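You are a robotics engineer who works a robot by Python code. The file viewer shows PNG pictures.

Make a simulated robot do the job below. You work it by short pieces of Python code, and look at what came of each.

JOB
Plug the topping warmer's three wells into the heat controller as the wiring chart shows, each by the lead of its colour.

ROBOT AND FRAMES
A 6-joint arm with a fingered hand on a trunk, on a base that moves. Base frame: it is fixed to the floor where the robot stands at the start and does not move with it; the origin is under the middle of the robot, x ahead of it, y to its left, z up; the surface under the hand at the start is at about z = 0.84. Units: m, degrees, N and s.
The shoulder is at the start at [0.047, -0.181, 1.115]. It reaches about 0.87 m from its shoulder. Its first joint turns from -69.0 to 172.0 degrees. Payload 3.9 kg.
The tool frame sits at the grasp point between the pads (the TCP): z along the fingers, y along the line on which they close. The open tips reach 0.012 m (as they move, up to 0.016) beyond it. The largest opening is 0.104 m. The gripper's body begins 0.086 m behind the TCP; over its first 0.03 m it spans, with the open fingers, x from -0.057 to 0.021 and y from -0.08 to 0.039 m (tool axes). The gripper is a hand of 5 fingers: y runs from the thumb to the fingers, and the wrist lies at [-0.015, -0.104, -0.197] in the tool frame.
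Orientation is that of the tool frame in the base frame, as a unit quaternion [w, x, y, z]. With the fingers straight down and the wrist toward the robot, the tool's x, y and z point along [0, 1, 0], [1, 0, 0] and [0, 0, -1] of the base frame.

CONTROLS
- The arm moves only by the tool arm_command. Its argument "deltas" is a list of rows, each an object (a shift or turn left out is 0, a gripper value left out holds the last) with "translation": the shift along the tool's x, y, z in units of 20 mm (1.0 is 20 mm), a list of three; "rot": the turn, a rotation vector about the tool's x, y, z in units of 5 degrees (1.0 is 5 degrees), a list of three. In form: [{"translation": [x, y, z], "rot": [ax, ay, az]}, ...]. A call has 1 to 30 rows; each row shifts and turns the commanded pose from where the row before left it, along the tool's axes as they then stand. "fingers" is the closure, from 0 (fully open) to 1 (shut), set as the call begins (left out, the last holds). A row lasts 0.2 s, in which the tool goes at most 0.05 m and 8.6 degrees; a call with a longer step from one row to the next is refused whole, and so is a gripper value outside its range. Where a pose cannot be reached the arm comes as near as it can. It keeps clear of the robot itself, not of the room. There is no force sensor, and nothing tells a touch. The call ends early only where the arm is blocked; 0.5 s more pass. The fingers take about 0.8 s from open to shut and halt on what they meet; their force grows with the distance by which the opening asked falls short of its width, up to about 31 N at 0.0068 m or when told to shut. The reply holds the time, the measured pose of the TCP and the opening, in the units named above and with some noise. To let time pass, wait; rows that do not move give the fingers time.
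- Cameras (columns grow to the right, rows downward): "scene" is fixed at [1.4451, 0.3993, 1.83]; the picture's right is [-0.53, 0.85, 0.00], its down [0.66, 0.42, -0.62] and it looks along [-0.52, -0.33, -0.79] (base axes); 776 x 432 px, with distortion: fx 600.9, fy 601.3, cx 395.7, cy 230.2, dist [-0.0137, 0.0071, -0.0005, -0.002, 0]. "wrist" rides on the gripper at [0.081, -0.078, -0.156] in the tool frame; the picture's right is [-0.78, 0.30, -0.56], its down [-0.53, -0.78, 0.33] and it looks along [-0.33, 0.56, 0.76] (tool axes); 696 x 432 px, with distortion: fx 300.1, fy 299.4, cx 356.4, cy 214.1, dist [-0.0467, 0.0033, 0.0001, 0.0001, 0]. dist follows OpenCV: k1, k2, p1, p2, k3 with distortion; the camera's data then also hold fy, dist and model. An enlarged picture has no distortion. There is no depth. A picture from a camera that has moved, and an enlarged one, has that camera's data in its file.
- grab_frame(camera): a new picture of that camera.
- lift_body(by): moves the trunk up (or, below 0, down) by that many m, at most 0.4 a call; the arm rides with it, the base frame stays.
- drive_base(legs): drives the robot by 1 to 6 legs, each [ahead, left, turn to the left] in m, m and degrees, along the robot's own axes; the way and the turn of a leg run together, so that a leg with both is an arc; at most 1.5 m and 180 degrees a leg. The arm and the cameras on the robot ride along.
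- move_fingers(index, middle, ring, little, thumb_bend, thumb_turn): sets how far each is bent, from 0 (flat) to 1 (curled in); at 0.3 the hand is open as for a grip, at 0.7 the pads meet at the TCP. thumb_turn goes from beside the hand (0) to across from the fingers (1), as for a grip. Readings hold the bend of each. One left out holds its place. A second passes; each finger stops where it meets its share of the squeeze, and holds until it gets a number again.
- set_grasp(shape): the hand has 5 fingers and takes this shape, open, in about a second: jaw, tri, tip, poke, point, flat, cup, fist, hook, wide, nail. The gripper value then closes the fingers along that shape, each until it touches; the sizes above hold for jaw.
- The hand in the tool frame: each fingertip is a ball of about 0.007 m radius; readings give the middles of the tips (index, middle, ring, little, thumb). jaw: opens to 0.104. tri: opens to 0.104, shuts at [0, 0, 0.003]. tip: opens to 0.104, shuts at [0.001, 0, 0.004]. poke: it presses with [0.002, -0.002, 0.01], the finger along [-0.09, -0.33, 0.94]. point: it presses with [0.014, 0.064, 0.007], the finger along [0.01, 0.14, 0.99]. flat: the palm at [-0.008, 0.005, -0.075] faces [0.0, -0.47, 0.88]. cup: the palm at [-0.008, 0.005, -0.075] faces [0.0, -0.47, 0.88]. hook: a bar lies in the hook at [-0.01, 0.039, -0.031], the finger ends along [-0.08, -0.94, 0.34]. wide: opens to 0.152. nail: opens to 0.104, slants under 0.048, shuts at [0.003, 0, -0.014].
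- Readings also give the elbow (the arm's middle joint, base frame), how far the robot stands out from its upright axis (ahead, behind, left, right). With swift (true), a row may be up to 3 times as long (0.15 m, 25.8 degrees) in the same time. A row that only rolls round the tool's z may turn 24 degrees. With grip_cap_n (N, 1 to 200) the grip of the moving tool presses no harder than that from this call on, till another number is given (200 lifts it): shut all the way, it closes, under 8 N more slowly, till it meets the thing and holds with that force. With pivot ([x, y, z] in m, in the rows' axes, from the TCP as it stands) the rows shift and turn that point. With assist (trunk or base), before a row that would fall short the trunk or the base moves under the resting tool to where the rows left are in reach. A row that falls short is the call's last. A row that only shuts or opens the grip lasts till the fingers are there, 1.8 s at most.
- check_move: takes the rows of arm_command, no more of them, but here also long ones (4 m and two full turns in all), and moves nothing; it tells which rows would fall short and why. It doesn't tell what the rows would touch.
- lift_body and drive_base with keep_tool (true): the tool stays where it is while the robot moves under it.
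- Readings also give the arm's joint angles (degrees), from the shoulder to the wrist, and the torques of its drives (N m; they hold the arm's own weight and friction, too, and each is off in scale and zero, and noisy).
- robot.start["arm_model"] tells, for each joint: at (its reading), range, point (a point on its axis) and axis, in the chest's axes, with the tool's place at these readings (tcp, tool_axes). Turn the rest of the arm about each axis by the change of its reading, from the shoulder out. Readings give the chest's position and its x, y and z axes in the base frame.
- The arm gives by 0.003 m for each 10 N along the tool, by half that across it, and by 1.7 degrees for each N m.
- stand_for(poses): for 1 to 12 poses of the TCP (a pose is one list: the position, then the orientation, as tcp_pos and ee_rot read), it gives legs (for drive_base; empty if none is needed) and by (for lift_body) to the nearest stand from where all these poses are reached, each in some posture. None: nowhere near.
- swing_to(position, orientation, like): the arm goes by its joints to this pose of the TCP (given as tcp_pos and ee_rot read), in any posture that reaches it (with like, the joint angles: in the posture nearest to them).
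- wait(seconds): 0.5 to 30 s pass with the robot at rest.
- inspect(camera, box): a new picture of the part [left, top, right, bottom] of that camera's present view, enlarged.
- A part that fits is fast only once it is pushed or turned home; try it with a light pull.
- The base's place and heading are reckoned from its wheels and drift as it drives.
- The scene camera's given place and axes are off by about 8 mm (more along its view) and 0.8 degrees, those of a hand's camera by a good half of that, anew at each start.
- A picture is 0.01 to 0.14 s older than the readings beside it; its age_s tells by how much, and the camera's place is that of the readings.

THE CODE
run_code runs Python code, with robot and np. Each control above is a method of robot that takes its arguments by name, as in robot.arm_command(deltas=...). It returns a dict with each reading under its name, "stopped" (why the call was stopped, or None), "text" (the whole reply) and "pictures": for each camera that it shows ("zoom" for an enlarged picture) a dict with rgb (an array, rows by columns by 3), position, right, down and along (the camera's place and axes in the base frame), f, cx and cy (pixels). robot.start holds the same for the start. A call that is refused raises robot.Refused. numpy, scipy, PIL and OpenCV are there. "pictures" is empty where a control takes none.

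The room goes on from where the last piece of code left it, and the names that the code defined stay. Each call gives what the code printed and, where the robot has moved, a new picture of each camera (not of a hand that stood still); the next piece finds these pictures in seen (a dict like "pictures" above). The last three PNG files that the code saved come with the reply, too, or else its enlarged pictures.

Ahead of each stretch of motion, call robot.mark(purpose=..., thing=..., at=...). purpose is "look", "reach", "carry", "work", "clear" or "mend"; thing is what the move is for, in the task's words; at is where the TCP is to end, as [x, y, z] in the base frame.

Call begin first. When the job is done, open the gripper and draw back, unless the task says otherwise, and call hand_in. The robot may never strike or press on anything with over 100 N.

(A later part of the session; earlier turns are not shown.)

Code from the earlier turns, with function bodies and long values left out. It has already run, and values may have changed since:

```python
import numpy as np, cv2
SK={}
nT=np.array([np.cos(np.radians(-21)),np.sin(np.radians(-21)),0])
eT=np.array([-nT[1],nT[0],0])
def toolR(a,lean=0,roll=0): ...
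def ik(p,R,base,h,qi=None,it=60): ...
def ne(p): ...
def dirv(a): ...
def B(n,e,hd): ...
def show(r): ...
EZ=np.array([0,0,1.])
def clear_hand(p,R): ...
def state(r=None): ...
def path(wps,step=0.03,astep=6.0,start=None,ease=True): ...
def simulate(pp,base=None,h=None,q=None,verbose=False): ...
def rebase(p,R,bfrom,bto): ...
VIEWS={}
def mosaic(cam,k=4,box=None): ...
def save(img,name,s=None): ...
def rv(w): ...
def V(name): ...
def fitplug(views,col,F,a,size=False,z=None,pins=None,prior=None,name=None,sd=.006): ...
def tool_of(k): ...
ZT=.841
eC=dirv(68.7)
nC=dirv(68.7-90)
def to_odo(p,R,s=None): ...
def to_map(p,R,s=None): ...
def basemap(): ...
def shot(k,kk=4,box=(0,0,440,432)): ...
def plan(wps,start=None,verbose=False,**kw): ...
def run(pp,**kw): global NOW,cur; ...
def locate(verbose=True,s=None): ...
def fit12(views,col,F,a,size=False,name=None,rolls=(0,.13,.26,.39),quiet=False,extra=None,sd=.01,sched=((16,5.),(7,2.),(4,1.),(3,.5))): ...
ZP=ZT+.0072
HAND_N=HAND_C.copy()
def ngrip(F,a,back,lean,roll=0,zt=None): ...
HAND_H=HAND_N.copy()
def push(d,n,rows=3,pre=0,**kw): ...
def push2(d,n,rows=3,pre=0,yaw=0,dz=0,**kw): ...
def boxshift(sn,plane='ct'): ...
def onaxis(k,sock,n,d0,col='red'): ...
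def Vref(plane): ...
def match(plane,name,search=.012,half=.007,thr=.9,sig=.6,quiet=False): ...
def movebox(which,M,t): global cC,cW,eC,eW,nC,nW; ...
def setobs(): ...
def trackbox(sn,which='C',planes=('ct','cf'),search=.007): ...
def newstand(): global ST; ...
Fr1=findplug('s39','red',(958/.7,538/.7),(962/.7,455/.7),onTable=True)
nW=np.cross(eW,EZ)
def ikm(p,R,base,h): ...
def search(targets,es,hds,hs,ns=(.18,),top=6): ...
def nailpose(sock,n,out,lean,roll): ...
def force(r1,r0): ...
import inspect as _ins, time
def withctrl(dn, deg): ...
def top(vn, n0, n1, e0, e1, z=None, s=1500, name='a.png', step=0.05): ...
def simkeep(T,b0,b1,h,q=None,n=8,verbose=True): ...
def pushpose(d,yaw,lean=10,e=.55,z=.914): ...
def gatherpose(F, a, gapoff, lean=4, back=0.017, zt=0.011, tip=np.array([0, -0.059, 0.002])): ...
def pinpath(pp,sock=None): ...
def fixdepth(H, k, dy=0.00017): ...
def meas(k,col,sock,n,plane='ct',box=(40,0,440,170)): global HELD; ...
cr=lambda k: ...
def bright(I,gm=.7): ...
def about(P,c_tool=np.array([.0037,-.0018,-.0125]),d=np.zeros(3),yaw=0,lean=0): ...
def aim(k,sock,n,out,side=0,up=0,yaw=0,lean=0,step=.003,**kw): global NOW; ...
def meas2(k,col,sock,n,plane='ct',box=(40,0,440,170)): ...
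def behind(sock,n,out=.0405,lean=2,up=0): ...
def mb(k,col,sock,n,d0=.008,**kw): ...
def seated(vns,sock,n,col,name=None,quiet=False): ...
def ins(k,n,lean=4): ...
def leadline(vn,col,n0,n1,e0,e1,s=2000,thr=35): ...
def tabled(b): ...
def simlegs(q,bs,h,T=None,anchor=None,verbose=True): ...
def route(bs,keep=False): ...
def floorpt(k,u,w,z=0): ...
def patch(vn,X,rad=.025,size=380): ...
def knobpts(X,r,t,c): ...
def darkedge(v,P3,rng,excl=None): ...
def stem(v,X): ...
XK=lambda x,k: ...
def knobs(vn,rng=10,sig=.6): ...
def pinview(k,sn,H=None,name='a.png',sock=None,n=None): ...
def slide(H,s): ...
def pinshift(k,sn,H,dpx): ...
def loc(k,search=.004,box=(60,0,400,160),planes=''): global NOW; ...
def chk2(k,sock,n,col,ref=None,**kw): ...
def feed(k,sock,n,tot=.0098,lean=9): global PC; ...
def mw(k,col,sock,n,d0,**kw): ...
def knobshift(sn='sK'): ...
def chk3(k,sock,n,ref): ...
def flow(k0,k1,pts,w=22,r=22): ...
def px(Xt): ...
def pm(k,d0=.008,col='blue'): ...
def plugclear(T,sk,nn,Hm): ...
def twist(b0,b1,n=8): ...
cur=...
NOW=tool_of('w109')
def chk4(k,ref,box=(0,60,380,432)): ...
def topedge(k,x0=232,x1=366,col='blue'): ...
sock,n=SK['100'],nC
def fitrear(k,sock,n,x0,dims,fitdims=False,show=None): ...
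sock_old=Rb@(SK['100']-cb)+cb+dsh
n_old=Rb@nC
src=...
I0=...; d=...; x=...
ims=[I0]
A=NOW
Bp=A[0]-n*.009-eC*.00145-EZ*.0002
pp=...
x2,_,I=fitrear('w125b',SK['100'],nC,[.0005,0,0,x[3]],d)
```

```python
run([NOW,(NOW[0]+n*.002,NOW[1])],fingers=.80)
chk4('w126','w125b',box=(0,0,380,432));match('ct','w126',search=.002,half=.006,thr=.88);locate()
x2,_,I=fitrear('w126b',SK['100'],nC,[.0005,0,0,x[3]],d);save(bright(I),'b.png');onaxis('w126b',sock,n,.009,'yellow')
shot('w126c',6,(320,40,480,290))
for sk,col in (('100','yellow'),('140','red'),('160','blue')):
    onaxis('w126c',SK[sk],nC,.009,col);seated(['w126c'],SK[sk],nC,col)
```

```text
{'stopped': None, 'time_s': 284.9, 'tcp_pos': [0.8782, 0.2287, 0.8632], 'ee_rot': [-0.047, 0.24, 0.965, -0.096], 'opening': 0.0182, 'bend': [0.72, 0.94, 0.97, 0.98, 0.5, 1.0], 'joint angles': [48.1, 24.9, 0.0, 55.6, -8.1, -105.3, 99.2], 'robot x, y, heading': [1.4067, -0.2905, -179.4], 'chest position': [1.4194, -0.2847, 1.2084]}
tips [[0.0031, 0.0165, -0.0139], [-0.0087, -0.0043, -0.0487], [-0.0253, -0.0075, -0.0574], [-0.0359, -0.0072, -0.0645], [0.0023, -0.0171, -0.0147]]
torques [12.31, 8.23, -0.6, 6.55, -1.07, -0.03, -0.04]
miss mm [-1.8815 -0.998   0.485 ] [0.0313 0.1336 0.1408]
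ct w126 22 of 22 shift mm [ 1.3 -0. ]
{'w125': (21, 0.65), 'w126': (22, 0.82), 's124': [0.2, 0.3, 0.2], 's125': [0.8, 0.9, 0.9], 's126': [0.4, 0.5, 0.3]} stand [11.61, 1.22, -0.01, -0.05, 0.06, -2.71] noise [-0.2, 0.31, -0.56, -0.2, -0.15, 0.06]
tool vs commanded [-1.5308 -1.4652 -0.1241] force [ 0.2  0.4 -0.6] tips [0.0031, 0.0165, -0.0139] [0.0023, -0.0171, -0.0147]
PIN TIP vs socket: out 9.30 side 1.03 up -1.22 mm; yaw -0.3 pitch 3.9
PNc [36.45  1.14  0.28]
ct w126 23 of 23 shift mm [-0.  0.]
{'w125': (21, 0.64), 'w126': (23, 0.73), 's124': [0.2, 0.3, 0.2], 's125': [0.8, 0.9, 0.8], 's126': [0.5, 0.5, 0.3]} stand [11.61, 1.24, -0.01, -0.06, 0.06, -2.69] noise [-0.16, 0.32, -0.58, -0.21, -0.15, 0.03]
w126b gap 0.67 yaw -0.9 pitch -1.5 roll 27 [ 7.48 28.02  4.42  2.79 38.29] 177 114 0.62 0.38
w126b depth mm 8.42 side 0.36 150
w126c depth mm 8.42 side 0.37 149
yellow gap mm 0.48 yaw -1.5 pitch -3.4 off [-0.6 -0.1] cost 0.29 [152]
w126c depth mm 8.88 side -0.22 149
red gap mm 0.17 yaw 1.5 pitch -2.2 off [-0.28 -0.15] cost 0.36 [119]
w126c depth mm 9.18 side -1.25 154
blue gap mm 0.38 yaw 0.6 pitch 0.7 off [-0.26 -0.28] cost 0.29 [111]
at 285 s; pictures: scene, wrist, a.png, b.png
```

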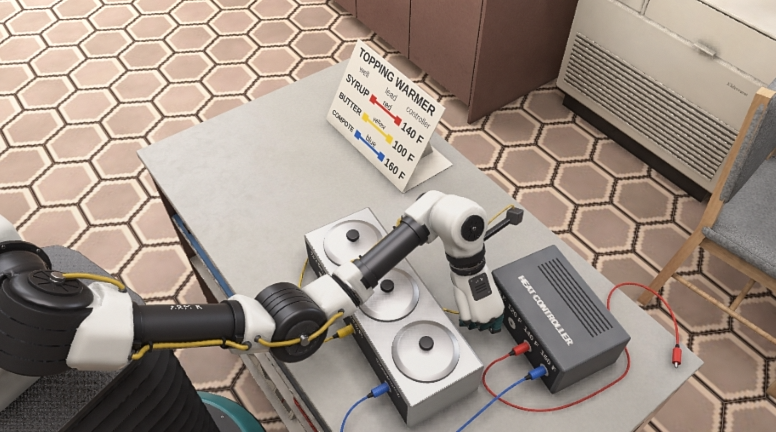

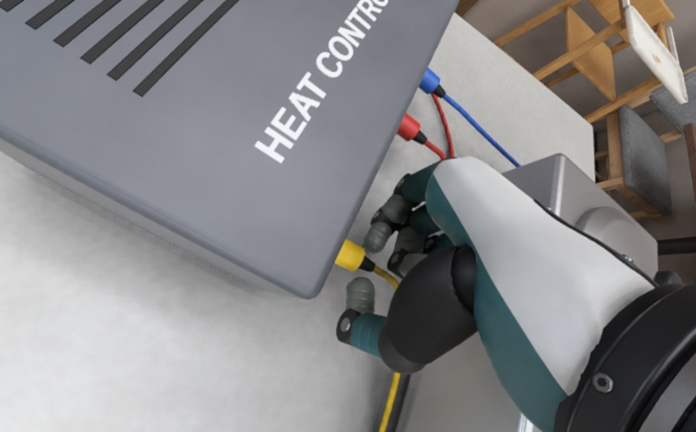

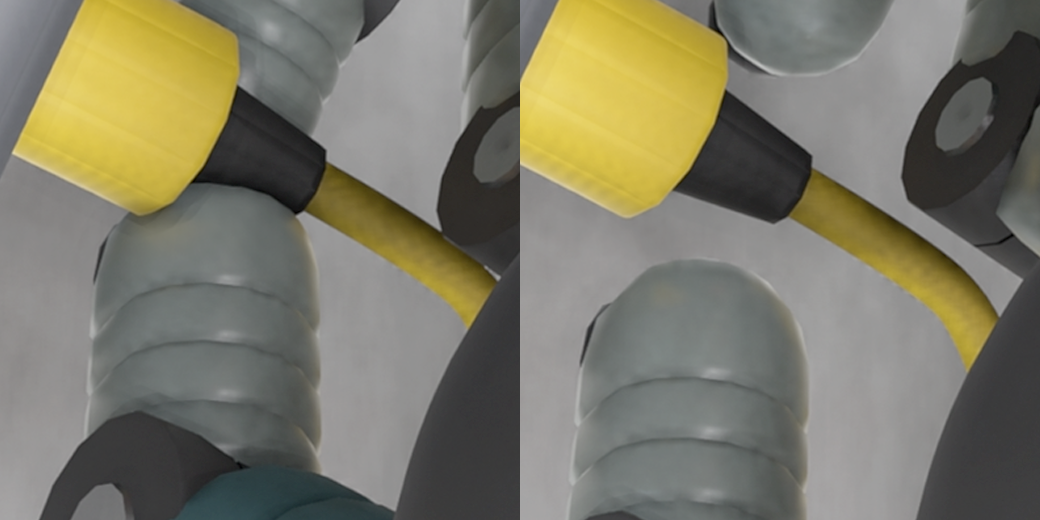

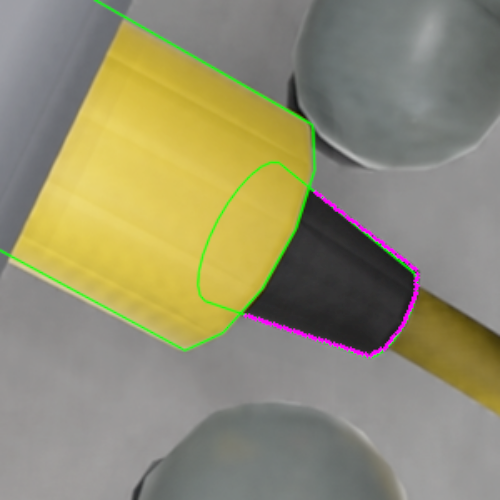

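```python
A=(NOW[0]+n*.0025-eC*.0014,NOW[1])
run([NOW,A,A],fingers=.955,grip_cap_n=10)
chk4('w127','w126b',box=(0,0,380,432));match('ct','w127',search=.002,half=.006,thr=.88);locate()
x2,_,I=fitrear('w127b',SK['100'],nC,[.0005,0,0,x[3]],d);save(bright(I),'b.png')
```

```text
{'stopped': None, 'time_s': 285.9, 'tcp_pos': [0.8788, 0.2252, 0.8632], 'ee_rot': [-0.048, 0.24, 0.965, -0.097], 'opening': 0.008, 'bend': [0.74, 0.93, 0.95, 0.96, 0.5, 1.0], 'joint angles': [47.5, 24.7, 0.0, 56.7, -7.9, -105.9, 99.4], 'robot x, y, heading': [1.4068, -0.2905, -179.4], 'chest position': [1.4193, -0.2847, 1.2083]}
tips [[0.0029, 0.0099, -0.013], [-0.0091, -0.0043, -0.0481], [-0.0255, -0.0069, -0.0549], [-0.0366, -0.0083, -0.0613], [0.0027, -0.0116, -0.015]]
torques [12.41, 7.65, -0.2, 6.59, -1.17, -0.01, -0.04]
miss mm [-3.131  -2.3706  0.5941] [-0.0696  0.299   0.0888]
ct w127 21 of 21 shift mm [-0.8  1.3]
{'w127': (21, 0.83), 's124': [0.2, 0.3, 0.2], 's125': [0.8, 0.9, 0.8], 's126': [0.5, 0.5, 0.3], 's127': [0.2, 0.3, 0.3]} stand [11.42, 1.46, 0.06, -0.06, 0.08, -2.68] noise [-0.26, -0.65, -0.44, 0.04, -0.14, 0.01]
tool vs commanded [-1.6909 -2.1196 -0.7104] force [ 0.1  0.4 -0.3] tips [0.0029, 0.0099, -0.013] [0.0027, -0.0116, -0.015]
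PIN TIP vs socket: out 11.98 side -1.05 up -1.84 mm; yaw -0.3 pitch 3.9
PNc [39.13 -0.93 -0.31]
ct w127 21 of 21 shift mm [-0.  0.]
{'w127': (21, 0.59), 's124': [0.2, 0.3, 0.2], 's125': [0.8, 0.9, 0.8], 's126': [0.5, 0.5, 0.3], 's127': [0.4, 0.4, 0.5]} stand [11.41, 1.48, 0.05, -0.05, 0.07, -2.67] noise [-0.33, -0.62, -0.38, 0.06, -0.08, -0.02]
w127b gap 0.50 yaw -1.4 pitch -1.5 roll 27 [ 7.48 28.02  4.42  2.79 38.29] 218 116 0.38 0.32
at 286 s; pictures: scene, wrist, a.png, b.png
```

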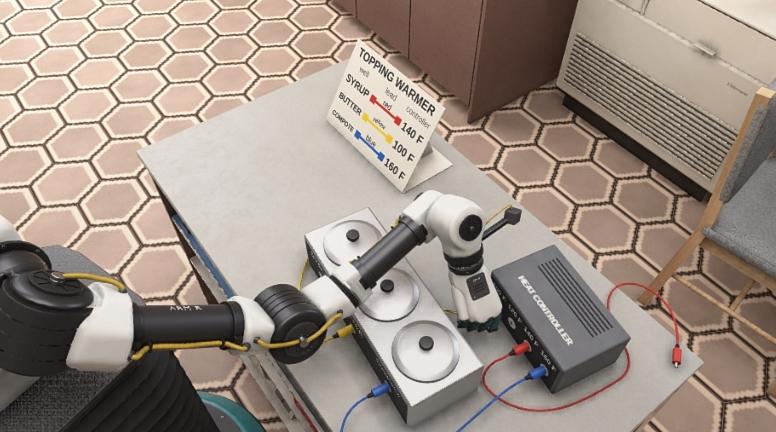

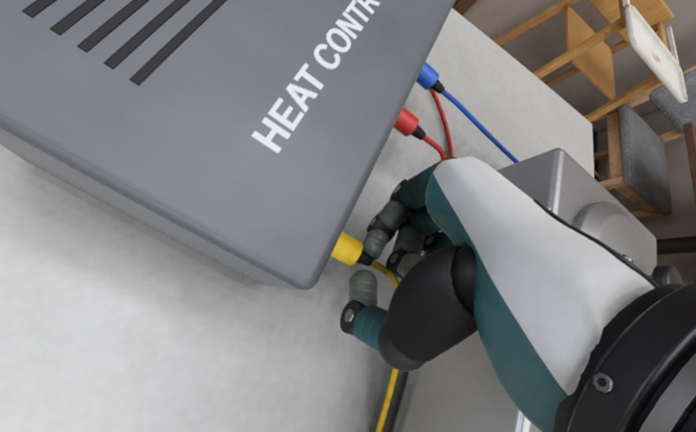

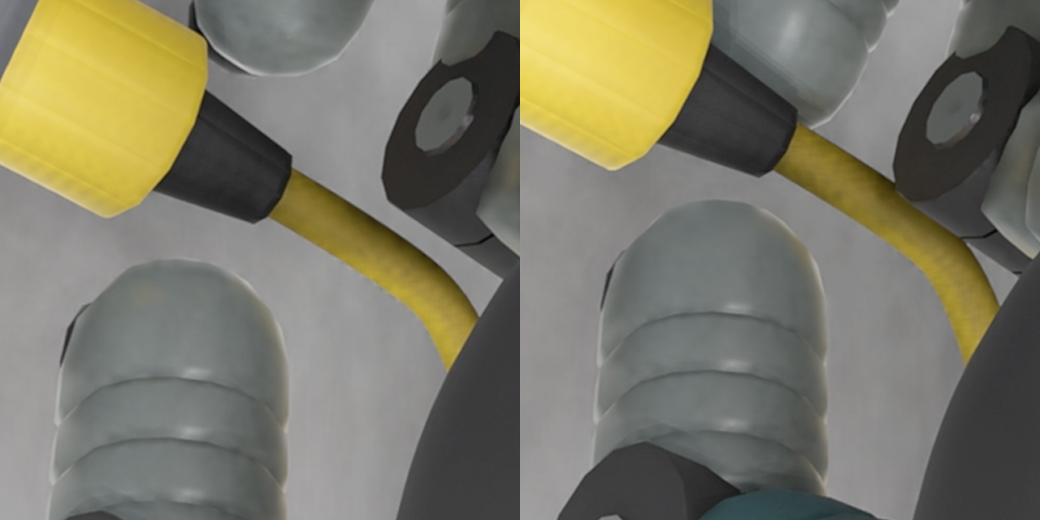

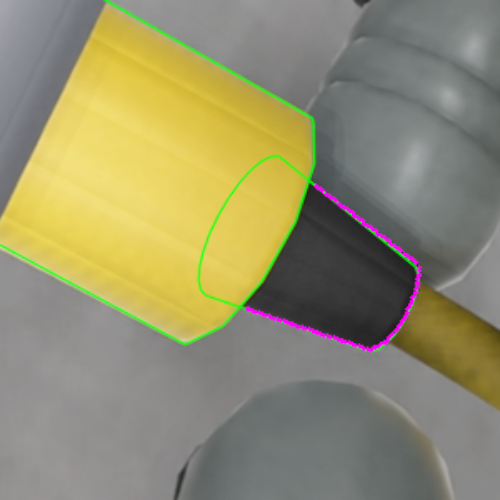

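```python
A=NOW
run([A,(A[0]-n*.019+EZ*.002+eC*.0005,A[1]),(A[0]-n*.002+EZ*.0006+eC*.0008,A[1])])
VIEWS['s128d']=mosaic('scene',6,(440,220,720,432));trackbox('s128d','C');newstand();sock,n=SK['100'],nC
chk4('w128','w127b',box=(0,0,380,432));match('ct','w128',search=.002,half=.006,thr=.88);locate()
x2,_,I=fitrear('w128b',SK['100'],nC,[.0005,0,0,x[3]],d);save(bright(I),'b.png');onaxis('w128b',sock,n,.009,'yellow')
```

```text
{'stopped': None, 'time_s': 287.0, 'tcp_pos': [0.8771, 0.2257, 0.8644], 'ee_rot': [-0.048, 0.24, 0.965, -0.097], 'opening': 0.0056, 'bend': [0.74, 0.93, 0.95, 0.96, 0.5, 1.0], 'joint angles': [48.0, 24.8, 0.0, 56.0, -8.1, -105.6, 99.2], 'robot x, y, heading': [1.4067, -0.2905, -179.4], 'chest position': [1.4191, -0.2849, 1.2083]}
tips [[0.0036, 0.0103, -0.0126], [-0.0088, -0.0039, -0.0471], [-0.0255, -0.0069, -0.0549], [-0.0366, -0.0083, -0.0613], [0.0026, -0.0104, -0.0146]]
torques [11.36, 9.83, -0.49, 6.95, -1.24, -0.16, 0.02]
miss mm [-3.6812 -3.2724  1.2527] [-0.0656  0.3085  0.1092]
C moved mm [-0. -0.] deg -0.00 50 res 0.1
C moved mm [-0. -0.] deg -0.00 50 res 0.1
ct w128 22 of 22 shift mm [0.5 0.1]
{'w128': (22, 0.62), 's128': [0.3, 0.6, 0.5]} stand [11.78, 1.9, -0.1, -0.01, 0.03, -2.74] noise [-0.09, 0.04, 0.18, -0.09, -0.17, -0.01]
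tool vs commanded [-2.2254 -2.547   0.2726] force [ 0.5  1.8 -0.4] tips [0.0036, 0.0103, -0.0126] [0.0026, -0.0104, -0.0146]
PIN TIP vs socket: out 9.75 side -0.86 up -0.25 mm; yaw -0.3 pitch 3.9
PNc [36.9  -0.74  1.27]
ct w128 22 of 22 shift mm [-0.  0.]
{'w128': (22, 0.62), 's128': [0.3, 0.5, 0.4]} stand [11.79, 1.99, -0.06, -0.02, 0.03, -2.68] noise [-0.06, 0.03, 0.11, -0.13, -0.18, -0.03]
w128b gap 0.34 yaw -0.5 pitch 0.5 roll 27 [ 7.48 28.02  4.42  2.79 38.29] 192 88 0.53 1.24
w128b depth mm 8.97 side 0.00 161
at 287 s; pictures: scene, wrist, a.png, b.png
```

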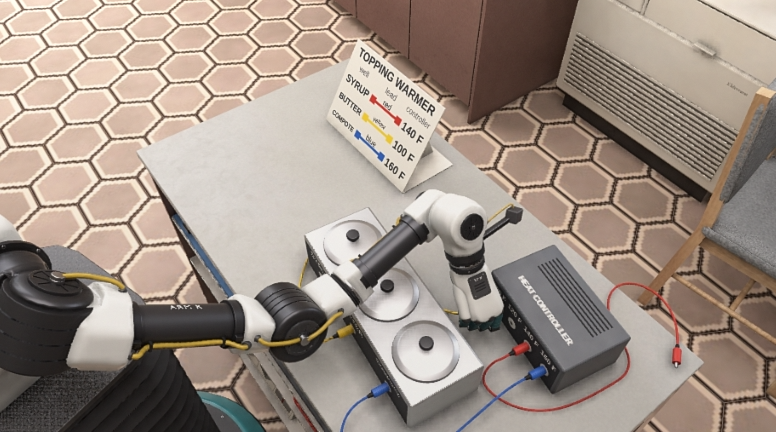

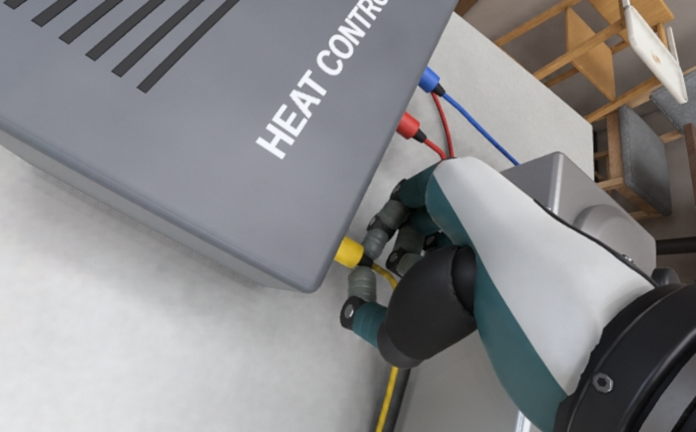

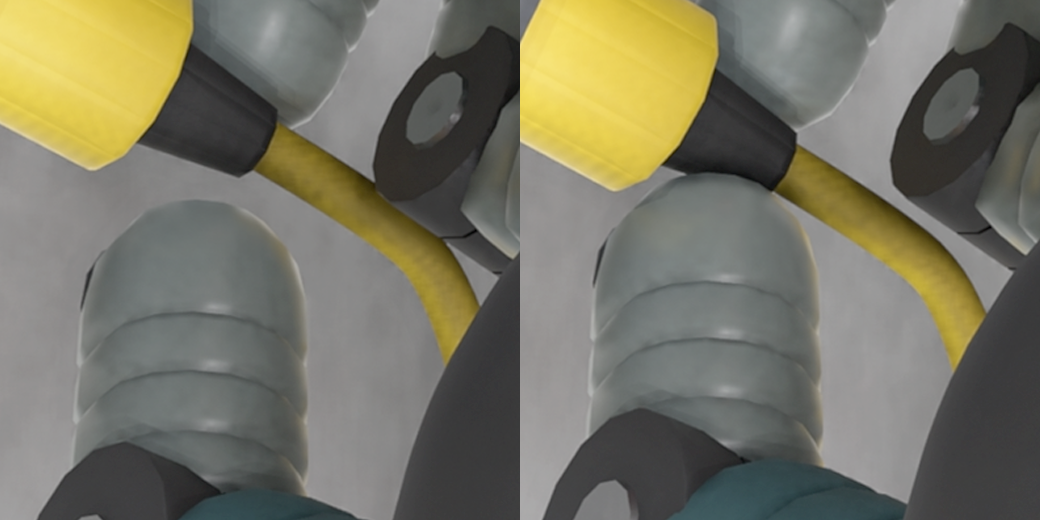

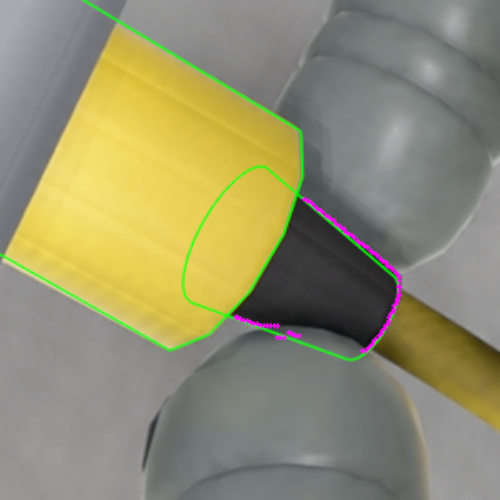

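```python
VIEWS['s128r']=mosaic('scene',4,(470,265,720,432))
top('s128r',.45,.9,.55,.88,z=ZT+.002,s=2000,name='a.png')
VIEWS['s128p']=mosaic('scene',6,(615,320,744,392));save(V('s128p'),'c.png')
print(Fr1)
```

```text
(array([0.7741, 0.573 , 0.8447]), array([0.9715, 0.2367, 0.0123]))
at 287 s; pictures: a.png, c.png
```

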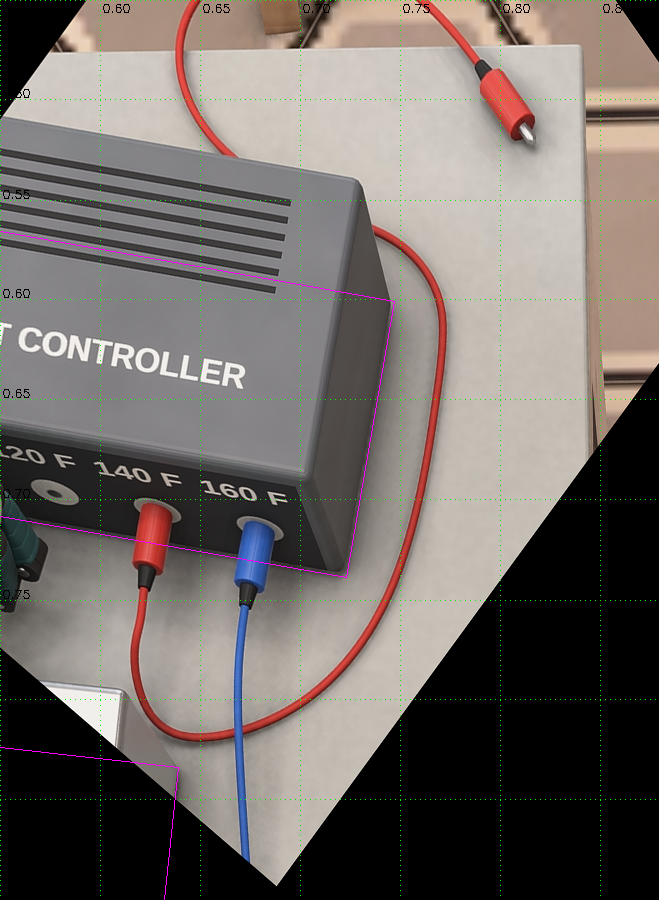

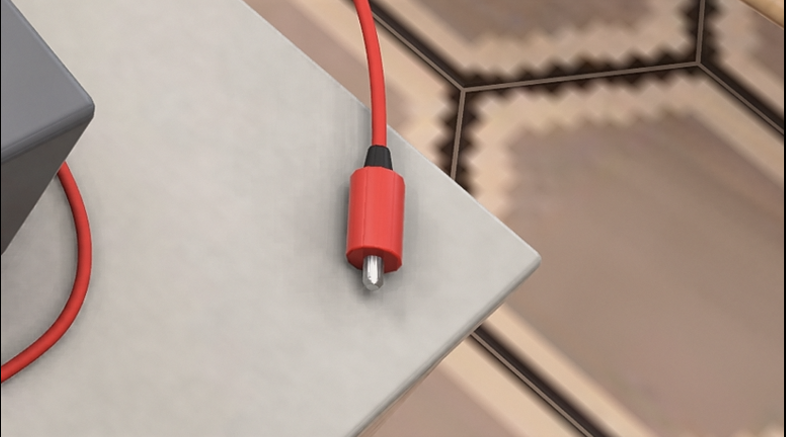

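```python
f=fitplug([V('s128p')],'red',*Fr1,z=ZP);f=fit12([V('s128p')],'red',*f,name='b.png',extra=(lambda F,a:[(F[2]-ZP)/.001,a[2]/.03]))
Fr1=(np.r_[f[0][:2],ZP],np.r_[f[1][:2],0]/np.linalg.norm(f[1][:2]))
HAND=HAND_N
Gr=ngrip(*Fr1,back=.018,lean=4,zt=ZT+.0078);print(ne(Gr[0]),clear_hand(*Gr))
tg=[Gr,(Gr[0]+EZ*.11,Gr[1])]
search(tg,es=(1.17,1.22),hds=(200,215,230,245,260),hs=(.09,.16),ns=(.7,.85,1.0,1.12),top=14)
print('syrup');HAND=HAND_H
search(ins('syrup',nW),es=(-.42,-.36,-.30,-.24),hds=(128,135,142),hs=(.09,.16),ns=(1.42,),top=8)
```

```text
red front [0.7741 0.5729 0.8447] ne [0.5173 0.8123 0.8447] yaw 14.1 pitch -0.3 r 0.0073 L 0.0278
red front ne [0.5173 0.8124 0.8446] yaw 13.8 pitch 0.7 roll 10 r 0.00740 L 0.02790 cost 0.197 [139] [ 0. -0.]
[0.5027 0.801  0.8307] [(0.0075, 'table', 1), (0.0576, 'ctrl', 0)]
(np.float64(32.1), 0.85, 1.22, 245, 0.16, [([6, 33, 99, 57, -74, -33], (0.149, 'table')), ([9, 44, 112, 65, -80, -19], (0.243, 'table'))])
(np.float64(24.0), 1.0, 1.22, 245, 0.16, [([17, 45, 71, 74, -74, -55], (0.15, 'table')), ([16, 56, 85, 82, -78, -41], (0.249, 'ctrl'))])
(np.float64(23.0), 0.85, 1.22, 245, 0.09, [([6, 43, 111, 64, -76, -22], (0.146, 'table')), ([13, 57, 120, 75, -78, -9], (0.242, 'table'))])
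(np.float64(19.4), 1.0, 1.17, 230, 0.16, [([29, 28, 68, 59, -85, -61], (0.147, 'table')), ([31, 33, 83, 64, -96, -47], (0.236, 'table'))])
(np.float64(18.9), 1.0, 1.22, 230, 0.16, [([41, 22, 51, 52, -83, -67], (0.15, 'table')), ([41, 26, 70, 55, -96, -53], (0.24, 'table'))])
(np.float64(18.7), 1.12, 1.22, 245, 0.09, [([50, 49, 33, 68, -87, -77], (0.15, 'table')), ([46, 57, 54, 76, -96, -60], (0.239, 'ctrl'))])
(np.float64(17.8), 0.85, 1.17, 245, 0.16, [([-6, 41, 109, 62, -67, -28], (0.15, 'table')), ([-8, 62, 121, 73, -62, -12], (0.249, 'ctrl'))])
(np.float64(14.2), 1.0, 1.17, 230, 0.09, [([29, 34, 84, 65, -91, -50], (0.139, 'table')), ([36, 39, 93, 71, -101, -38], (0.216, 'table'))])
(np.float64(13.9), 1.0, 1.17, 215, 0.16, [([49, 8, 42, 42, -85, -75], (0.15, 'table')), ([48, 10, 64, 44, -101, -61], (0.236, 'ctrl'))])
(np.float64(13.4), 0.85, 1.17, 230, 0.16, [([14, 14, 97, 45, -89, -45], (0.141, 'table')), ([20, 18, 110, 50, -102, -32], (0.211, 'table'))])
(np.float64(13.1), 0.85, 1.22, 230, 0.16, [([23, 9, 86, 40, -88, -49], (0.142, 'table')), ([28, 11, 99, 43, -102, -37], (0.216, 'table'))])
(np.float64(12.2), 0.7, 1.22, 245, 0.16, [([5, 4, 109, 29, -85, -32], (0.141, 'table')), ([12, 6, 122, 31, -103, -21], (0.2, 'table'))])
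(np.float64(11.7), 1.0, 1.22, 245, 0.09, [([14, 56, 85, 83, -73, -44], (0.15, 'table')), ([17, 68, 93, 93, -76, -34], (0.249, 'ctrl'))])
(np.float64(11.7), 0.7, 1.17, 245, 0.16, [([-4, 6, 119, 30, -85, -30], (0.141, 'table')), ([4, 9, 132, 34, -103, -18], (0.197, 'table'))])
syrup
(np.float64(27.3), 1.42, -0.3, 142, 0.16, [([44, 12, 43, -26, -73, 78], (0.102, 'warmer')), ([49, 11, 32, -28, -66, 82], (0.092, 'warmer')), ([46, 13, 57, -24, -88, 69], (0.192, 'warmer'))])
(np.float64(25.3), 1.42, -0.36, 142, 0.09, [([53, 18, 45, -21, -77, 70], (0.102, 'warmer')), ([58, 17, 35, -23, -71, 73], (0.092, 'warmer')), ([58, 20, 53, -20, -90, 63], (0.187, 'table'))])
(np.float64(22.2), 1.42, -0.24, 135, 0.16, [([43, 0, 46, -35, -76, 79], (0.102, 'warmer')), ([47, -1, 37, -36, -70, 83], (0.092, 'warmer')), ([46, 0, 59, -34, -89, 69], (0.192, 'warmer'))])
(np.float64(21.8), 1.42, -0.3, 135, 0.09, [([51, 5, 51, -29, -82, 70], (0.102, 'warmer')), ([55, 5, 43, -30, -76, 74], (0.092, 'warmer')), ([57, 6, 58, -29, -93, 63], (0.177, 'table'))])
(np.float64(20.6), 1.42, -0.24, 142, 0.16, [([37, 7, 56, -30, -81, 78], (0.102, 'warmer')), ([41, 6, 49, -30, -76, 82], (0.092, 'warmer')), ([41, 8, 68, -29, -94, 70], (0.192, 'warmer'))])
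(np.float64(20.2), 1.42, -0.3, 128, 0.09, [([58, -2, 39, -35, -76, 72], (0.102, 'warmer')), ([63, -3, 27, -35, -69, 77], (0.092, 'warmer')), ([63, -2, 48, -33, -88, 64], (0.192, 'warmer'))])
(np.float64(16.6), 1.42, -0.3, 142, 0.09, [([45, 14, 60, -23, -87, 71], (0.102, 'warmer')), ([49, 13, 54, -24, -82, 74], (0.092, 'warmer')), ([52, 15, 67, -23, -98, 63], (0.162, 'table'))])
(np.float64(15.7), 1.42, -0.24, 135, 0.09, [([45, 0, 62, -34, -88, 70], (0.102, 'warmer')), ([48, -1, 56, -34, -83, 74], (0.092, 'warmer')), ([52, 0, 69, -35, -99, 62], (0.156, 'table'))])
at 287 s; pictures: b.png
```

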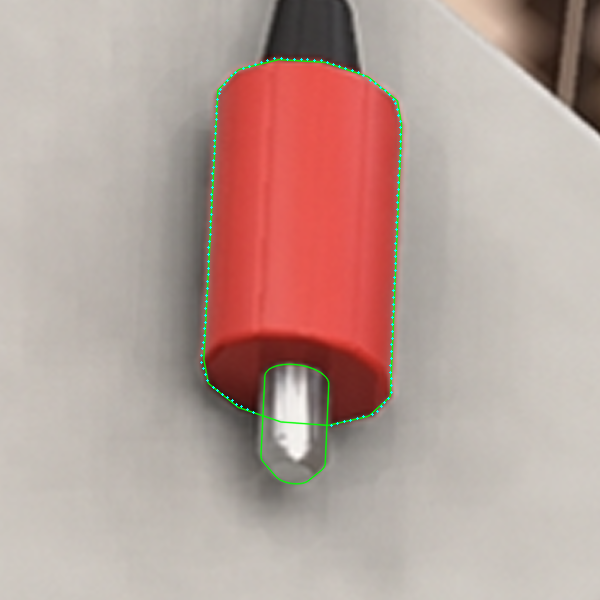

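```python
def floormap(k,n0=-.2,n1=2.4,e0=.4,e1=2.6,s=250):
    v=V(k);f=dict(VIEWS[k]['full']);Rm=np.stack([v['right'],v['down'],v['along']],1)
    N_,E_=np.meshgrid(np.arange(n0,n1,1/s),np.arange(e0,e1,1/s),indexing='ij');X=N_[...,None]*nT+E_[...,None]*eT;Q=(X-v['position'])@Rm
    x=Q[...,0]/Q[...,2];y=Q[...,1]/Q[...,2];r2=x*x+y*y;k1,k2=f['dist'][:2];g_=1+k1*r2+k2*r2*r2
    U=(f['cx']+f['f']*x*g_).astype(np.float32);W=(f['cy']+f['fy']*y*g_).astype(np.float32);U[(Q[...,2]<=0)|(r2>3)]=-5
    I=cv2.remap(f['rgb'],U,W,cv2.INTER_LINEAR)
    I=bright(I).copy()
    for e in np.arange(np.ceil(e0/.2)*.2,e1,.2):x=int((e-e0)*s);I[::4,min(x,I.shape[1]-1)]=(0,255,0);cv2.putText(I,'%.1f'%e,(x+2,12),0,.4,(0,255,255),1)
    for n_ in np.arange(np.ceil(n0/.2)*.2,n1,.2):y=int((n_-n0)*s);I[min(y,I.shape[0]-1),::4]=(0,255,0);cv2.putText(I,'%.1f'%n_,(2,y-2),0,.4,(0,255,255),1)
    cv2.rectangle(I,(0,int((.475-n0)*s)),(int((.85-e0)*s),int((1.10-n0)*s)),(255,0,255),1)
    return I
save(np.hstack([floormap('w108'),floormap('w94'),floormap('s128r')]),'a.png')
print([k for k in VIEWS if k[0]=='w' and len(k)<=4 and k[1:].isdigit()][:40])
```

```text
['w0', 'w1', 'w2', 'w3', 'w4', 'w5', 'w6', 'w7', 'w8', 'w9', 'w10', 'w11', 'w12', 'w13', 'w14', 'w15', 'w16', 'w17', 'w18', 'w19', 'w20', 'w21', 'w22', 'w23', 'w24', 'w25', 'w26', 'w27', 'w28', 'w29', 'w30', 'w31', 'w32', 'w33', 'w34', 'w35', 'w36', 'w37', 'w38', 'w41']
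at 287 s; pictures: a.png
```

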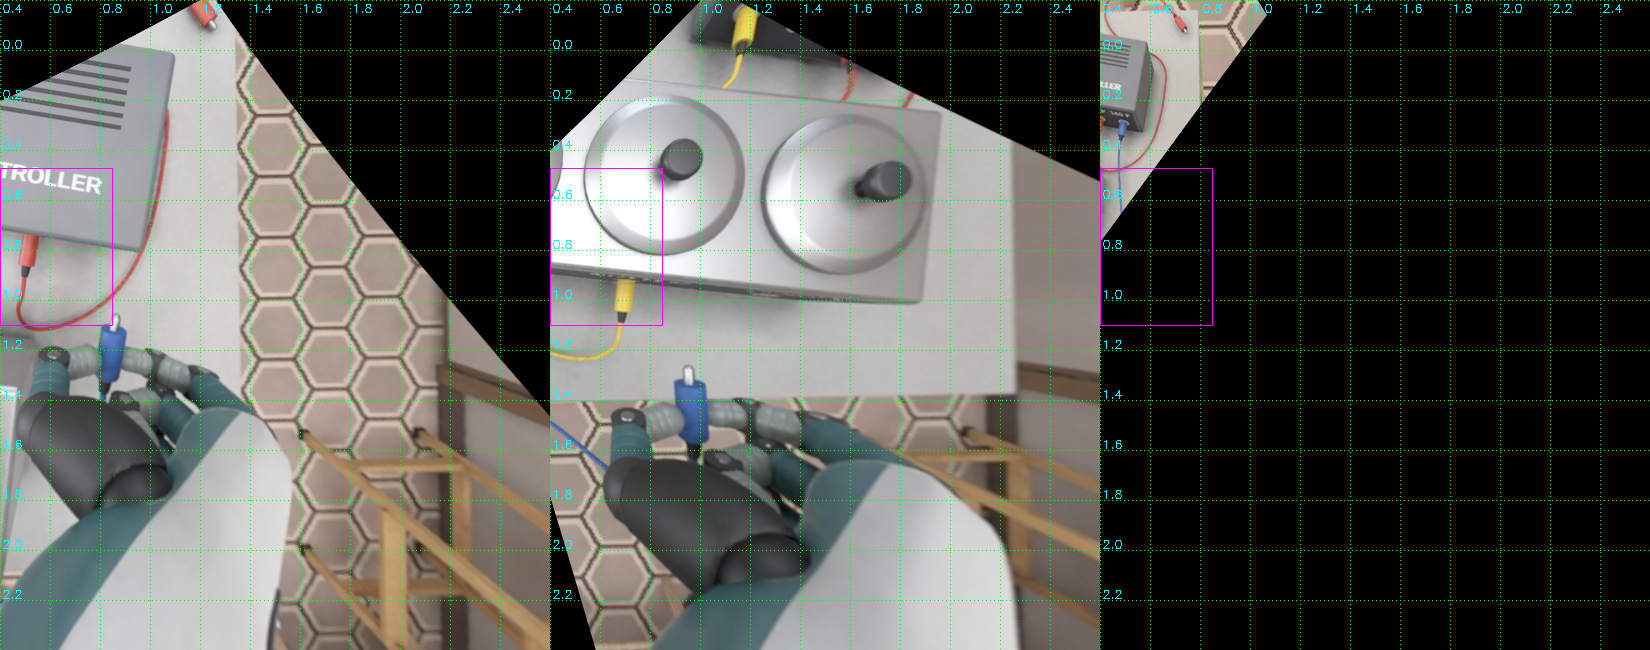

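```python
L=[(round(ne(V(k)['position'])[1],3),round(ne(V(k)['position'])[0],2),round(V(k)['position'][2],2),k) for k in VIEWS if k[0]=='w' and k[1:].isdigit() and 'full' in VIEWS[k]]
L.sort(reverse=True);print(L[:14])
ks=[x[3] for x in L[:14]]
save(np.hstack([floormap(k,n0=0,n1=2.0,e0=.6,e1=2.2,s=230) for k in (ks[0],ks[2],ks[5],ks[9])]),'a.png')
```

```text
[(np.float64(0.824), np.float64(0.48), np.float64(1.07), 'w5'), (np.float64(0.823), np.float64(0.48), np.float64(1.07), 'w6'), (np.float64(0.816), np.float64(0.49), np.float64(1.02), 'w8'), (np.float64(0.816), np.float64(0.49), np.float64(1.02), 'w7'), (np.float64(0.794), np.float64(0.52), np.float64(1.22), 'w4'), (np.float64(0.79), np.float64(0.65), np.float64(1.09), 'w9'), (np.float64(0.732), np.float64(0.76), np.float64(1.09), 'w10'), (np.float64(0.672), np.float64(0.72), np.float64(1.12), 'w108'), (np.float64(0.672), np.float64(0.72), np.float64(1.07), 'w109'), (np.float64(0.666), np.float64(0.68), np.float64(1.03), 'w111'), (np.float64(0.664), np.float64(0.69), np.float64(1.04), 'w116'), (np.float64(0.664), np.float64(0.69), np.float64(1.03), 'w110'), (np.float64(0.663), np.float64(0.69), np.float64(1.05), 'w115'), (np.float64(0.663), np.float64(0.68), np.float64(1.03), 'w113')]
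at 287 s; pictures: a.png
```

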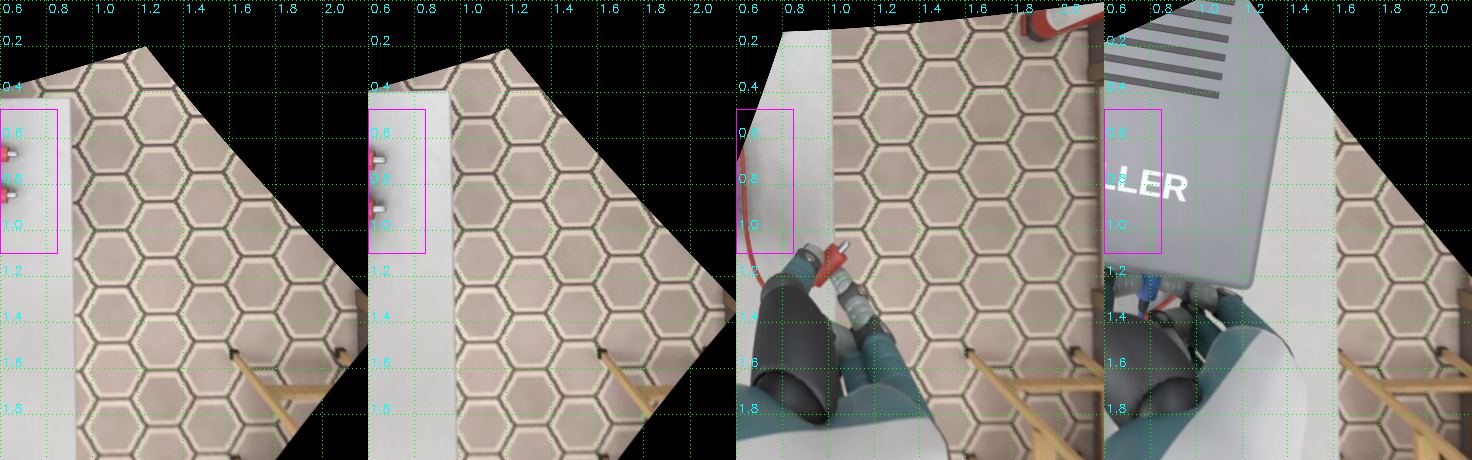

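```python
HAND=HAND_N
tg=[Gr,(Gr[0]+EZ*.11,Gr[1])]
search(tg,es=(1.20,1.23),hds=(232,238,244),hs=(.16,),ns=(1.03,1.07),top=6)
bR=B(1.05,1.215,239);b0=basemap();h0=state()[3];h1=h0+.07
Tab=(Gr[0]+EZ*.175,Gr[1]);T0=rebase(*Tab,bR,b0);print(ne(T0[0]),np.degrees(np.arctan2(T0[1][1,0],T0[1][0,0])))
A=tool_of('w128');A1=(A[0]+EZ*.105,A[1])
q=ik(*A1,b0,h1,state()[4])[0];print(q)
Tm=((A1[0]+T0[0])/2+EZ*.02,toolR(dirv(232),3,-5))
pp=path([Tm,T0],start=A1,astep=8);q=simulate(pp,b0,h1,q,verbose=True)
wp=[B(1.44,.75,190),B(1.37,1.07,212),bR]
q2,_,lg=simlegs(q,[b0]+wp,h1);print(lg)
for a_,b_ in zip([b0]+wp[:-1],wp):
    for x_ in twist(a_,b_)[1][1::2]: print(np.round(ne(np.r_[x_[:2],0])[:2],2),np.round(ne(rebase(*T0,b0,x_)[0])[:2],2),round(float(np.linalg.norm(ne(np.r_[x_[:2],0])[:2]-[1.53,1.61])),2),end=' | ')
```

```text
(np.float64(29.2), 1.03, 1.23, 244, 0.16, [([28, 42, 56, 71, -78, -63], (0.15, 'table')), ([26, 51, 74, 77, -85, -48], (0.249, 'ctrl'))])
(np.float64(25.5), 1.03, 1.2, 238, 0.16, [([30, 37, 59, 66, -81, -64], (0.15, 'table')), ([30, 44, 76, 72, -89, -49], (0.245, 'table'))])
(np.float64(25.3), 1.07, 1.23, 244, 0.16, [([47, 41, 27, 64, -79, -80], (0.15, 'table')), ([35, 49, 60, 74, -88, -58], (0.247, 'ctrl'))])
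(np.float64(24.1), 1.07, 1.2, 244, 0.16, [([30, 46, 49, 74, -79, -71], (0.15, 'table')), ([25, 56, 69, 83, -84, -54], (0.249, 'ctrl'))])
(np.float64(23.5), 1.03, 1.23, 238, 0.16, [([39, 33, 47, 61, -81, -69], (0.15, 'table')), ([37, 39, 68, 65, -92, -53], (0.245, 'table'))])
(np.float64(23.3), 1.07, 1.2, 238, 0.16, [([44, 37, 36, 63, -81, -77], (0.15, 'table')), ([38, 44, 63, 69, -92, -58], (0.245, 'ctrl'))])
[0.7823 0.4857 1.0057] -47.316968151006236
[  50.8482   24.4306    0.       50.7846   -9.9452 -105.6819   97.2005]
0 [0.746 0.531 0.969] [  51.   24.   51.  -10. -106.   97.] 0.0 (0.134, 'knobs') (0.0533, 'ctrl', 1)
1 [0.747 0.529 0.974] [  48.   25.   57.   -9. -105.   90.] 0.0 (0.131, 'knobs') (0.0562, 'ctrl', 1)
2 [0.749 0.527 0.98 ] [  45.   26.   62.   -8. -105.   84.] 0.0 (0.13, 'knobs') (0.0597, 'ctrl', 1)
3 [0.751 0.525 0.985] [  43.   27.   67.   -6. -104.   77.] 0.0 (0.13, 'warmer') (0.0637, 'ctrl', 1)
4 [0.752 0.523 0.99 ] [  41.   28.   72.   -4. -103.   71.] 0.0 (0.13, 'warmer') (0.0679, 'ctrl', 1)
5 [0.754 0.521 0.994] [  38.   29.   76.   -1. -102.   65.] 0.0 (0.13, 'warmer') (0.072, 'ctrl', 1)
6 [0.756 0.519 0.998] [  37.   30.   79.    2. -100.   59.] 0.0 (0.132, 'warmer') (0.076, 'ctrl', 1)
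7 [0.758 0.516 1.001] [ 35.  32.  83.   6. -99.  53.] 0.0 (0.134, 'warmer') (0.0796, 'ctrl', 1)
8 [0.759 0.514 1.004] [ 33.  34.  86.  10. -97.  48.] 0.0 (0.138, 'warmer') (0.0826, 'ctrl', 1)
9 [0.761 0.512 1.006] [ 31.  36.  88.  15. -95.  42.] 0.0 (0.142, 'warmer') (0.0851, 'ctrl', 1)
10 [0.763 0.51  1.007] [ 30.  38.  90.  20. -93.  37.] 0.0 (0.146, 'warmer') (0.0868, 'ctrl', 1)
11 [0.765 0.508 1.007] [ 28.  40.  91.  25. -90.  31.] 0.0 (0.152, 'warmer') (0.0877, 'ctrl', 1)
12 [0.766 0.506 1.007] [ 27.  43.  92.  32. -88.  25.] 0.0 (0.155, 'knobs') (0.0886, 'ctrl', 1)
13 [0.768 0.503 1.007] [ 26.  45.  92.  39. -85.  19.] 0.0 (0.156, 'knobs') (0.0898, 'ctrl', 1)
14 [0.77  0.501 1.007] [ 25.  47.  92.  45. -83.  12.] 0.0 (0.158, 'knobs') (0.0916, 'ctrl', 1)
15 [0.772 0.499 1.007] [ 25.  49.  91.  51. -82.   4.] 0.0 (0.159, 'knobs') (0.0923, 'warmer', 11)
16 [0.773 0.497 1.007] [ 26.  50.  89.  57. -82.  -4.] 0.0 (0.16, 'knobs') (0.0918, 'warmer', 11)
17 [0.775 0.495 1.007] [ 28.  50.  87.  62. -83. -13.] 0.0 (0.159, 'knobs') (0.0913, 'warmer', 11)
18 [0.777 0.492 1.007] [ 30.  50.  84.  66. -85. -22.] 0.0 (0.158, 'knobs') (0.0909, 'warmer', 11)
19 [0.779 0.49  1.006] [ 33.  49.  80.  69. -88. -31.] 0.0 (0.157, 'knobs') (0.0905, 'warmer', 11)
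20 [0.781 0.488 1.006] [ 36.  48.  76.  71. -92. -39.] 0.0 (0.156, 'knobs') (0.0902, 'warmer', 11)
21 [0.782 0.486 1.006] [ 39.  46.  72.  72. -96. -48.] 0.0 (0.154, 'knobs') (0.09, 'warmer', 11)
rows 21 err,marg,arm,hand,dq [0, 9, (0.13, 'knobs', 2), (0.0533, 'ctrl', 1, 0), 9] end q [ 39.  46.  72.  72. -96. -48.]
  to [1.44 0.75] 190 tcp [0.769 0.891 1.006] -35 err,marg,arm,hand,body,table,lead,J4 [0, 99, (0.154, 'knobs'), (0.09, 'warmer', 11), 49.5, 0.025, 0, 72, 72] [ 39.  46.  72.  72. -96. -48.]
  to [1.37 1.07] 212 tcp [0.694 0.95  1.006] -13 err,marg,arm,hand,body,table,lead,J4 [0, 99, (0.249, 'table'), (0.154, 'ctrl', 1), 49.5, 0.043, 0, 72, 72] [ 39.  46.  72.  72. -96. -48.]
  to [1.05 1.22] 239 tcp [0.503 0.801 1.006] 14 err,marg,arm,hand,body,table,lead,J4 [0, 99, (0.287, 'ctrl'), (0.1108, 'ctrl', 1), 49.5, 0.048, 0, 72, 72] [ 39.  46.  72.  72. -96. -48.]
[[-0.25744770700316477, -0.48027774798676043, 12.076755191186606], [-0.16310176471681004, -0.2864016460805557, 22.0], [-0.005424057068501726, -0.3545493020850891, 27.0]]
[1.42 0.28] [0.79 0.54] 1.33 | [1.44 0.44] [0.79 0.66] 1.17 | [1.44 0.59] [0.78 0.78] 1.02 | [1.44 0.75] [0.77 0.89] 0.86 | [1.44 0.8 ] [0.76 0.9 ] 0.82 | [1.43 0.89] [0.74 0.92] 0.73 | [1.4  0.98] [0.72 0.94] 0.64 | [1.37 1.07] [0.69 0.95] 0.56 | [1.33 1.1 ] [0.66 0.93] 0.55 | [1.24 1.15] [0.6 0.9] 0.54 | [1.15 1.19] [0.55 0.85] 0.57 | [1.05 1.22] [0.5 0.8] 0.62 |
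at 287 s; pictures: none, as the robot has not moved
```

```python
bR=B(1.04,1.212,241)
robot.mark(purpose='clear',thing='yellow plug in 100 F',at=to_odo(*A1)[0].tolist())
A=NOW
run([A,(A[0]+n*.001,A[1]),(A[0]+n*.001+EZ*.004,A[1]),(A[0]+n*.001+EZ*.016,A[1]),(A[0]+EZ*.035,A[1])],fingers=.76)
z0=cur['tcp_pos'][2];cur=robot.lift_body(by=.07);show(cur)
NOW=to_map(*state()[:2]);print(ne(NOW[0]))
T0=rebase(*Tab,bR,b0);Tm=((NOW[0]+T0[0])/2+EZ*.02,toolR(dirv(232),3,-5))
pp=plan([Tm,T0],astep=8)
robot.mark(purpose='reach',thing='red lead, free plug',at=to_odo(*Gr)[0].tolist())
run(pp)
```

```text
{'stopped': None, 'time_s': 288.8, 'tcp_pos': [0.8789, 0.2267, 0.8988], 'ee_rot': [-0.048, 0.24, 0.965, -0.097], 'opening': 0.0244, 'bend': [0.71, 0.93, 0.95, 0.96, 0.5, 1.0], 'joint angles': [50.1, 25.5, 0.0, 58.7, -8.6, -110.0, 97.4], 'robot x, y, heading': [1.4068, -0.2905, -179.4], 'chest position': [1.4193, -0.2847, 1.2083]}
tips [[0.0033, 0.0192, -0.0124], [-0.0088, -0.0039, -0.0471], [-0.0255, -0.0069, -0.0549], [-0.0366, -0.0083, -0.0613], [0.0034, -0.0212, -0.0151]]
torques [12.6, 7.07, -0.4, 6.55, -1.11, 0.01, -0.01]
miss mm [-1.4171 -1.8096  0.4748] [-0.0348  0.2643  0.1048]
{'stopped': None, 'time_s': 290.2, 'tcp_pos': [0.8769, 0.2275, 0.9671], 'ee_rot': [-0.046, 0.24, 0.965, -0.097], 'opening': 0.0244, 'bend': [0.71, 0.93, 0.95, 0.96, 0.5, 1.0], 'joint angles': [50.5, 24.4, 0.0, 53.5, -10.0, -107.3, 97.4], 'robot x, y, heading': [1.4068, -0.2905, -179.4], 'chest position': [1.4318, -0.2832, 1.2791]}
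tips [[0.0033, 0.0192, -0.0124], [-0.0088, -0.0039, -0.0471], [-0.0255, -0.0069, -0.0549], [-0.0366, -0.0083, -0.0613], [0.0034, -0.0212, -0.0151]]
[0.7439 0.5326 0.9671]
rows 21 err,marg,arm,hand,dq [0, 10, (0.13, 'knobs', 2), (0.0509, 'ctrl', 1, 0), 9] end q [ 32.  52.  78.  78. -93. -44.]
check: every row is in reach
{'stopped': None, 'time_s': 295.6, 'tcp_pos': [0.9205, 0.1804, 1.0058], 'ee_rot': [0.013, 0.918, -0.396, 0.029], 'opening': 0.0244, 'bend': [0.71, 0.93, 0.95, 0.96, 0.5, 1.0], 'joint angles': [30.7, 53.5, 0.0, 81.9, 79.5, -90.9, -41.7], 'robot x, y, heading': [1.4068, -0.2905, -179.4], 'chest position': [1.4332, -0.283, 1.2796]}
tips [[0.0033, 0.0192, -0.0124], [-0.0088, -0.0039, -0.0471], [-0.0255, -0.0069, -0.0549], [-0.0366, -0.0083, -0.0613], [0.0034, -0.0212, -0.0151]]
torques [8.58, 15.65, -0.31, 6.01, -0.25, 0.48, 0.0]
miss mm [1.0686 1.4734 0.0416] [ 0.2174  0.3026 -0.0298]
at 296 s; pictures: scene, wrist
```

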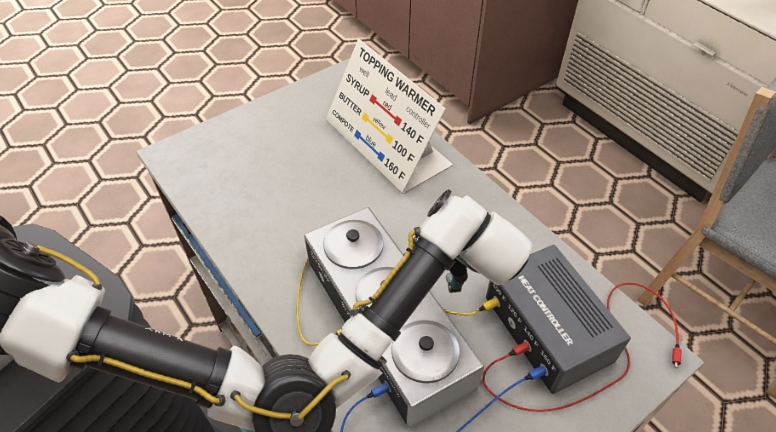

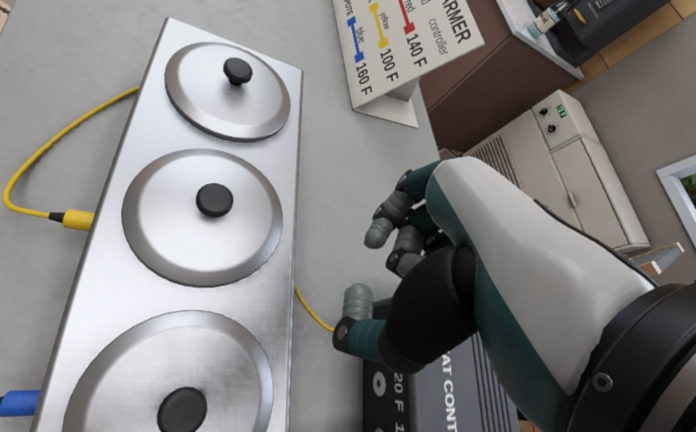

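```python
VIEWS['s129']=mosaic('scene',6,(440,280,600,400))
seated(['s129'],SK['100'],nC,'yellow','a.png');seated(['s129'],SK['140'],nC,'red');seated(['s129'],SK['160'],nC,'blue')
wp=[B(1.46,.72,190),B(1.38,1.07,213),bR]
_=simlegs(state()[4],[basemap()]+wp,state()[3])
route(wp)
```

```text
yellow gap mm 0.24 yaw -1.2 pitch 0.6 off [-0.16  0.07] cost 0.21 [122]
red gap mm 0.29 yaw -0.1 pitch 0.2 off [-0.13  0.04] cost 0.20 [129]
blue gap mm 0.02 yaw 1.2 pitch 1.4 off [-0.25  0.08] cost 0.22 [135]
  to [1.46 0.72] 190 tcp [0.806 0.875 1.019] -37 err,marg,arm,hand,body,table,lead,J4 [0, 99, (0.172, 'knobs'), (0.0876, 'knobs', 11), 45.4, 0.025, 0, 82, 82] [ 31.  54.  82.  80. -91. -42.]
  to [1.38 1.07] 213 tcp [0.718 0.957 1.019] -14 err,marg,arm,hand,body,table,lead,J4 [0, 99, (0.263, 'table'), (0.1595, 'ctrl', 1), 45.4, 0.056, 0, 82, 82] [ 31.  54.  82.  80. -91. -42.]
  to [1.04 1.21] 241 tcp [0.508 0.801 1.019] 14 err,marg,arm,hand,body,table,lead,J4 [0, 99, (0.3, 'ctrl'), (0.1199, 'ctrl', 1), 45.4, 0.049, 0, 82, 82] [ 31.  54.  82.  80. -91. -42.]
legs [[-0.263 -0.445 12.077]
 [-0.179 -0.314 23.   ]
 [-0.004 -0.372 28.   ]]
{'stopped': None, 'time_s': 306.2, 'tcp_pos': [0.7264, 0.5528, 1.0051], 'ee_rot': [-0.004, 0.987, 0.16, 0.032], 'opening': 0.0244, 'bend': [0.71, 0.93, 0.95, 0.96, 0.5, 1.0], 'joint angles': [30.9, 53.4, 0.0, 81.7, 79.4, -91.0, -41.8], 'robot x, y, heading': [1.3572, 0.8041, -113.9], 'chest position': [1.3617, 0.8233, 1.2785]}
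tips [[0.0033, 0.0192, -0.0124], [-0.0088, -0.0039, -0.0471], [-0.0255, -0.0069, -0.0549], [-0.0366, -0.0083, -0.0613], [0.0034, -0.0212, -0.0151]]
[]
base ne [1.0182 1.2305 0.    ] -116.57674480838008 tcp ne [0.4988 0.7971 1.0057] reading [0.4988 0.7942 1.005 ]
at 306 s; pictures: scene, wrist, a.png
```

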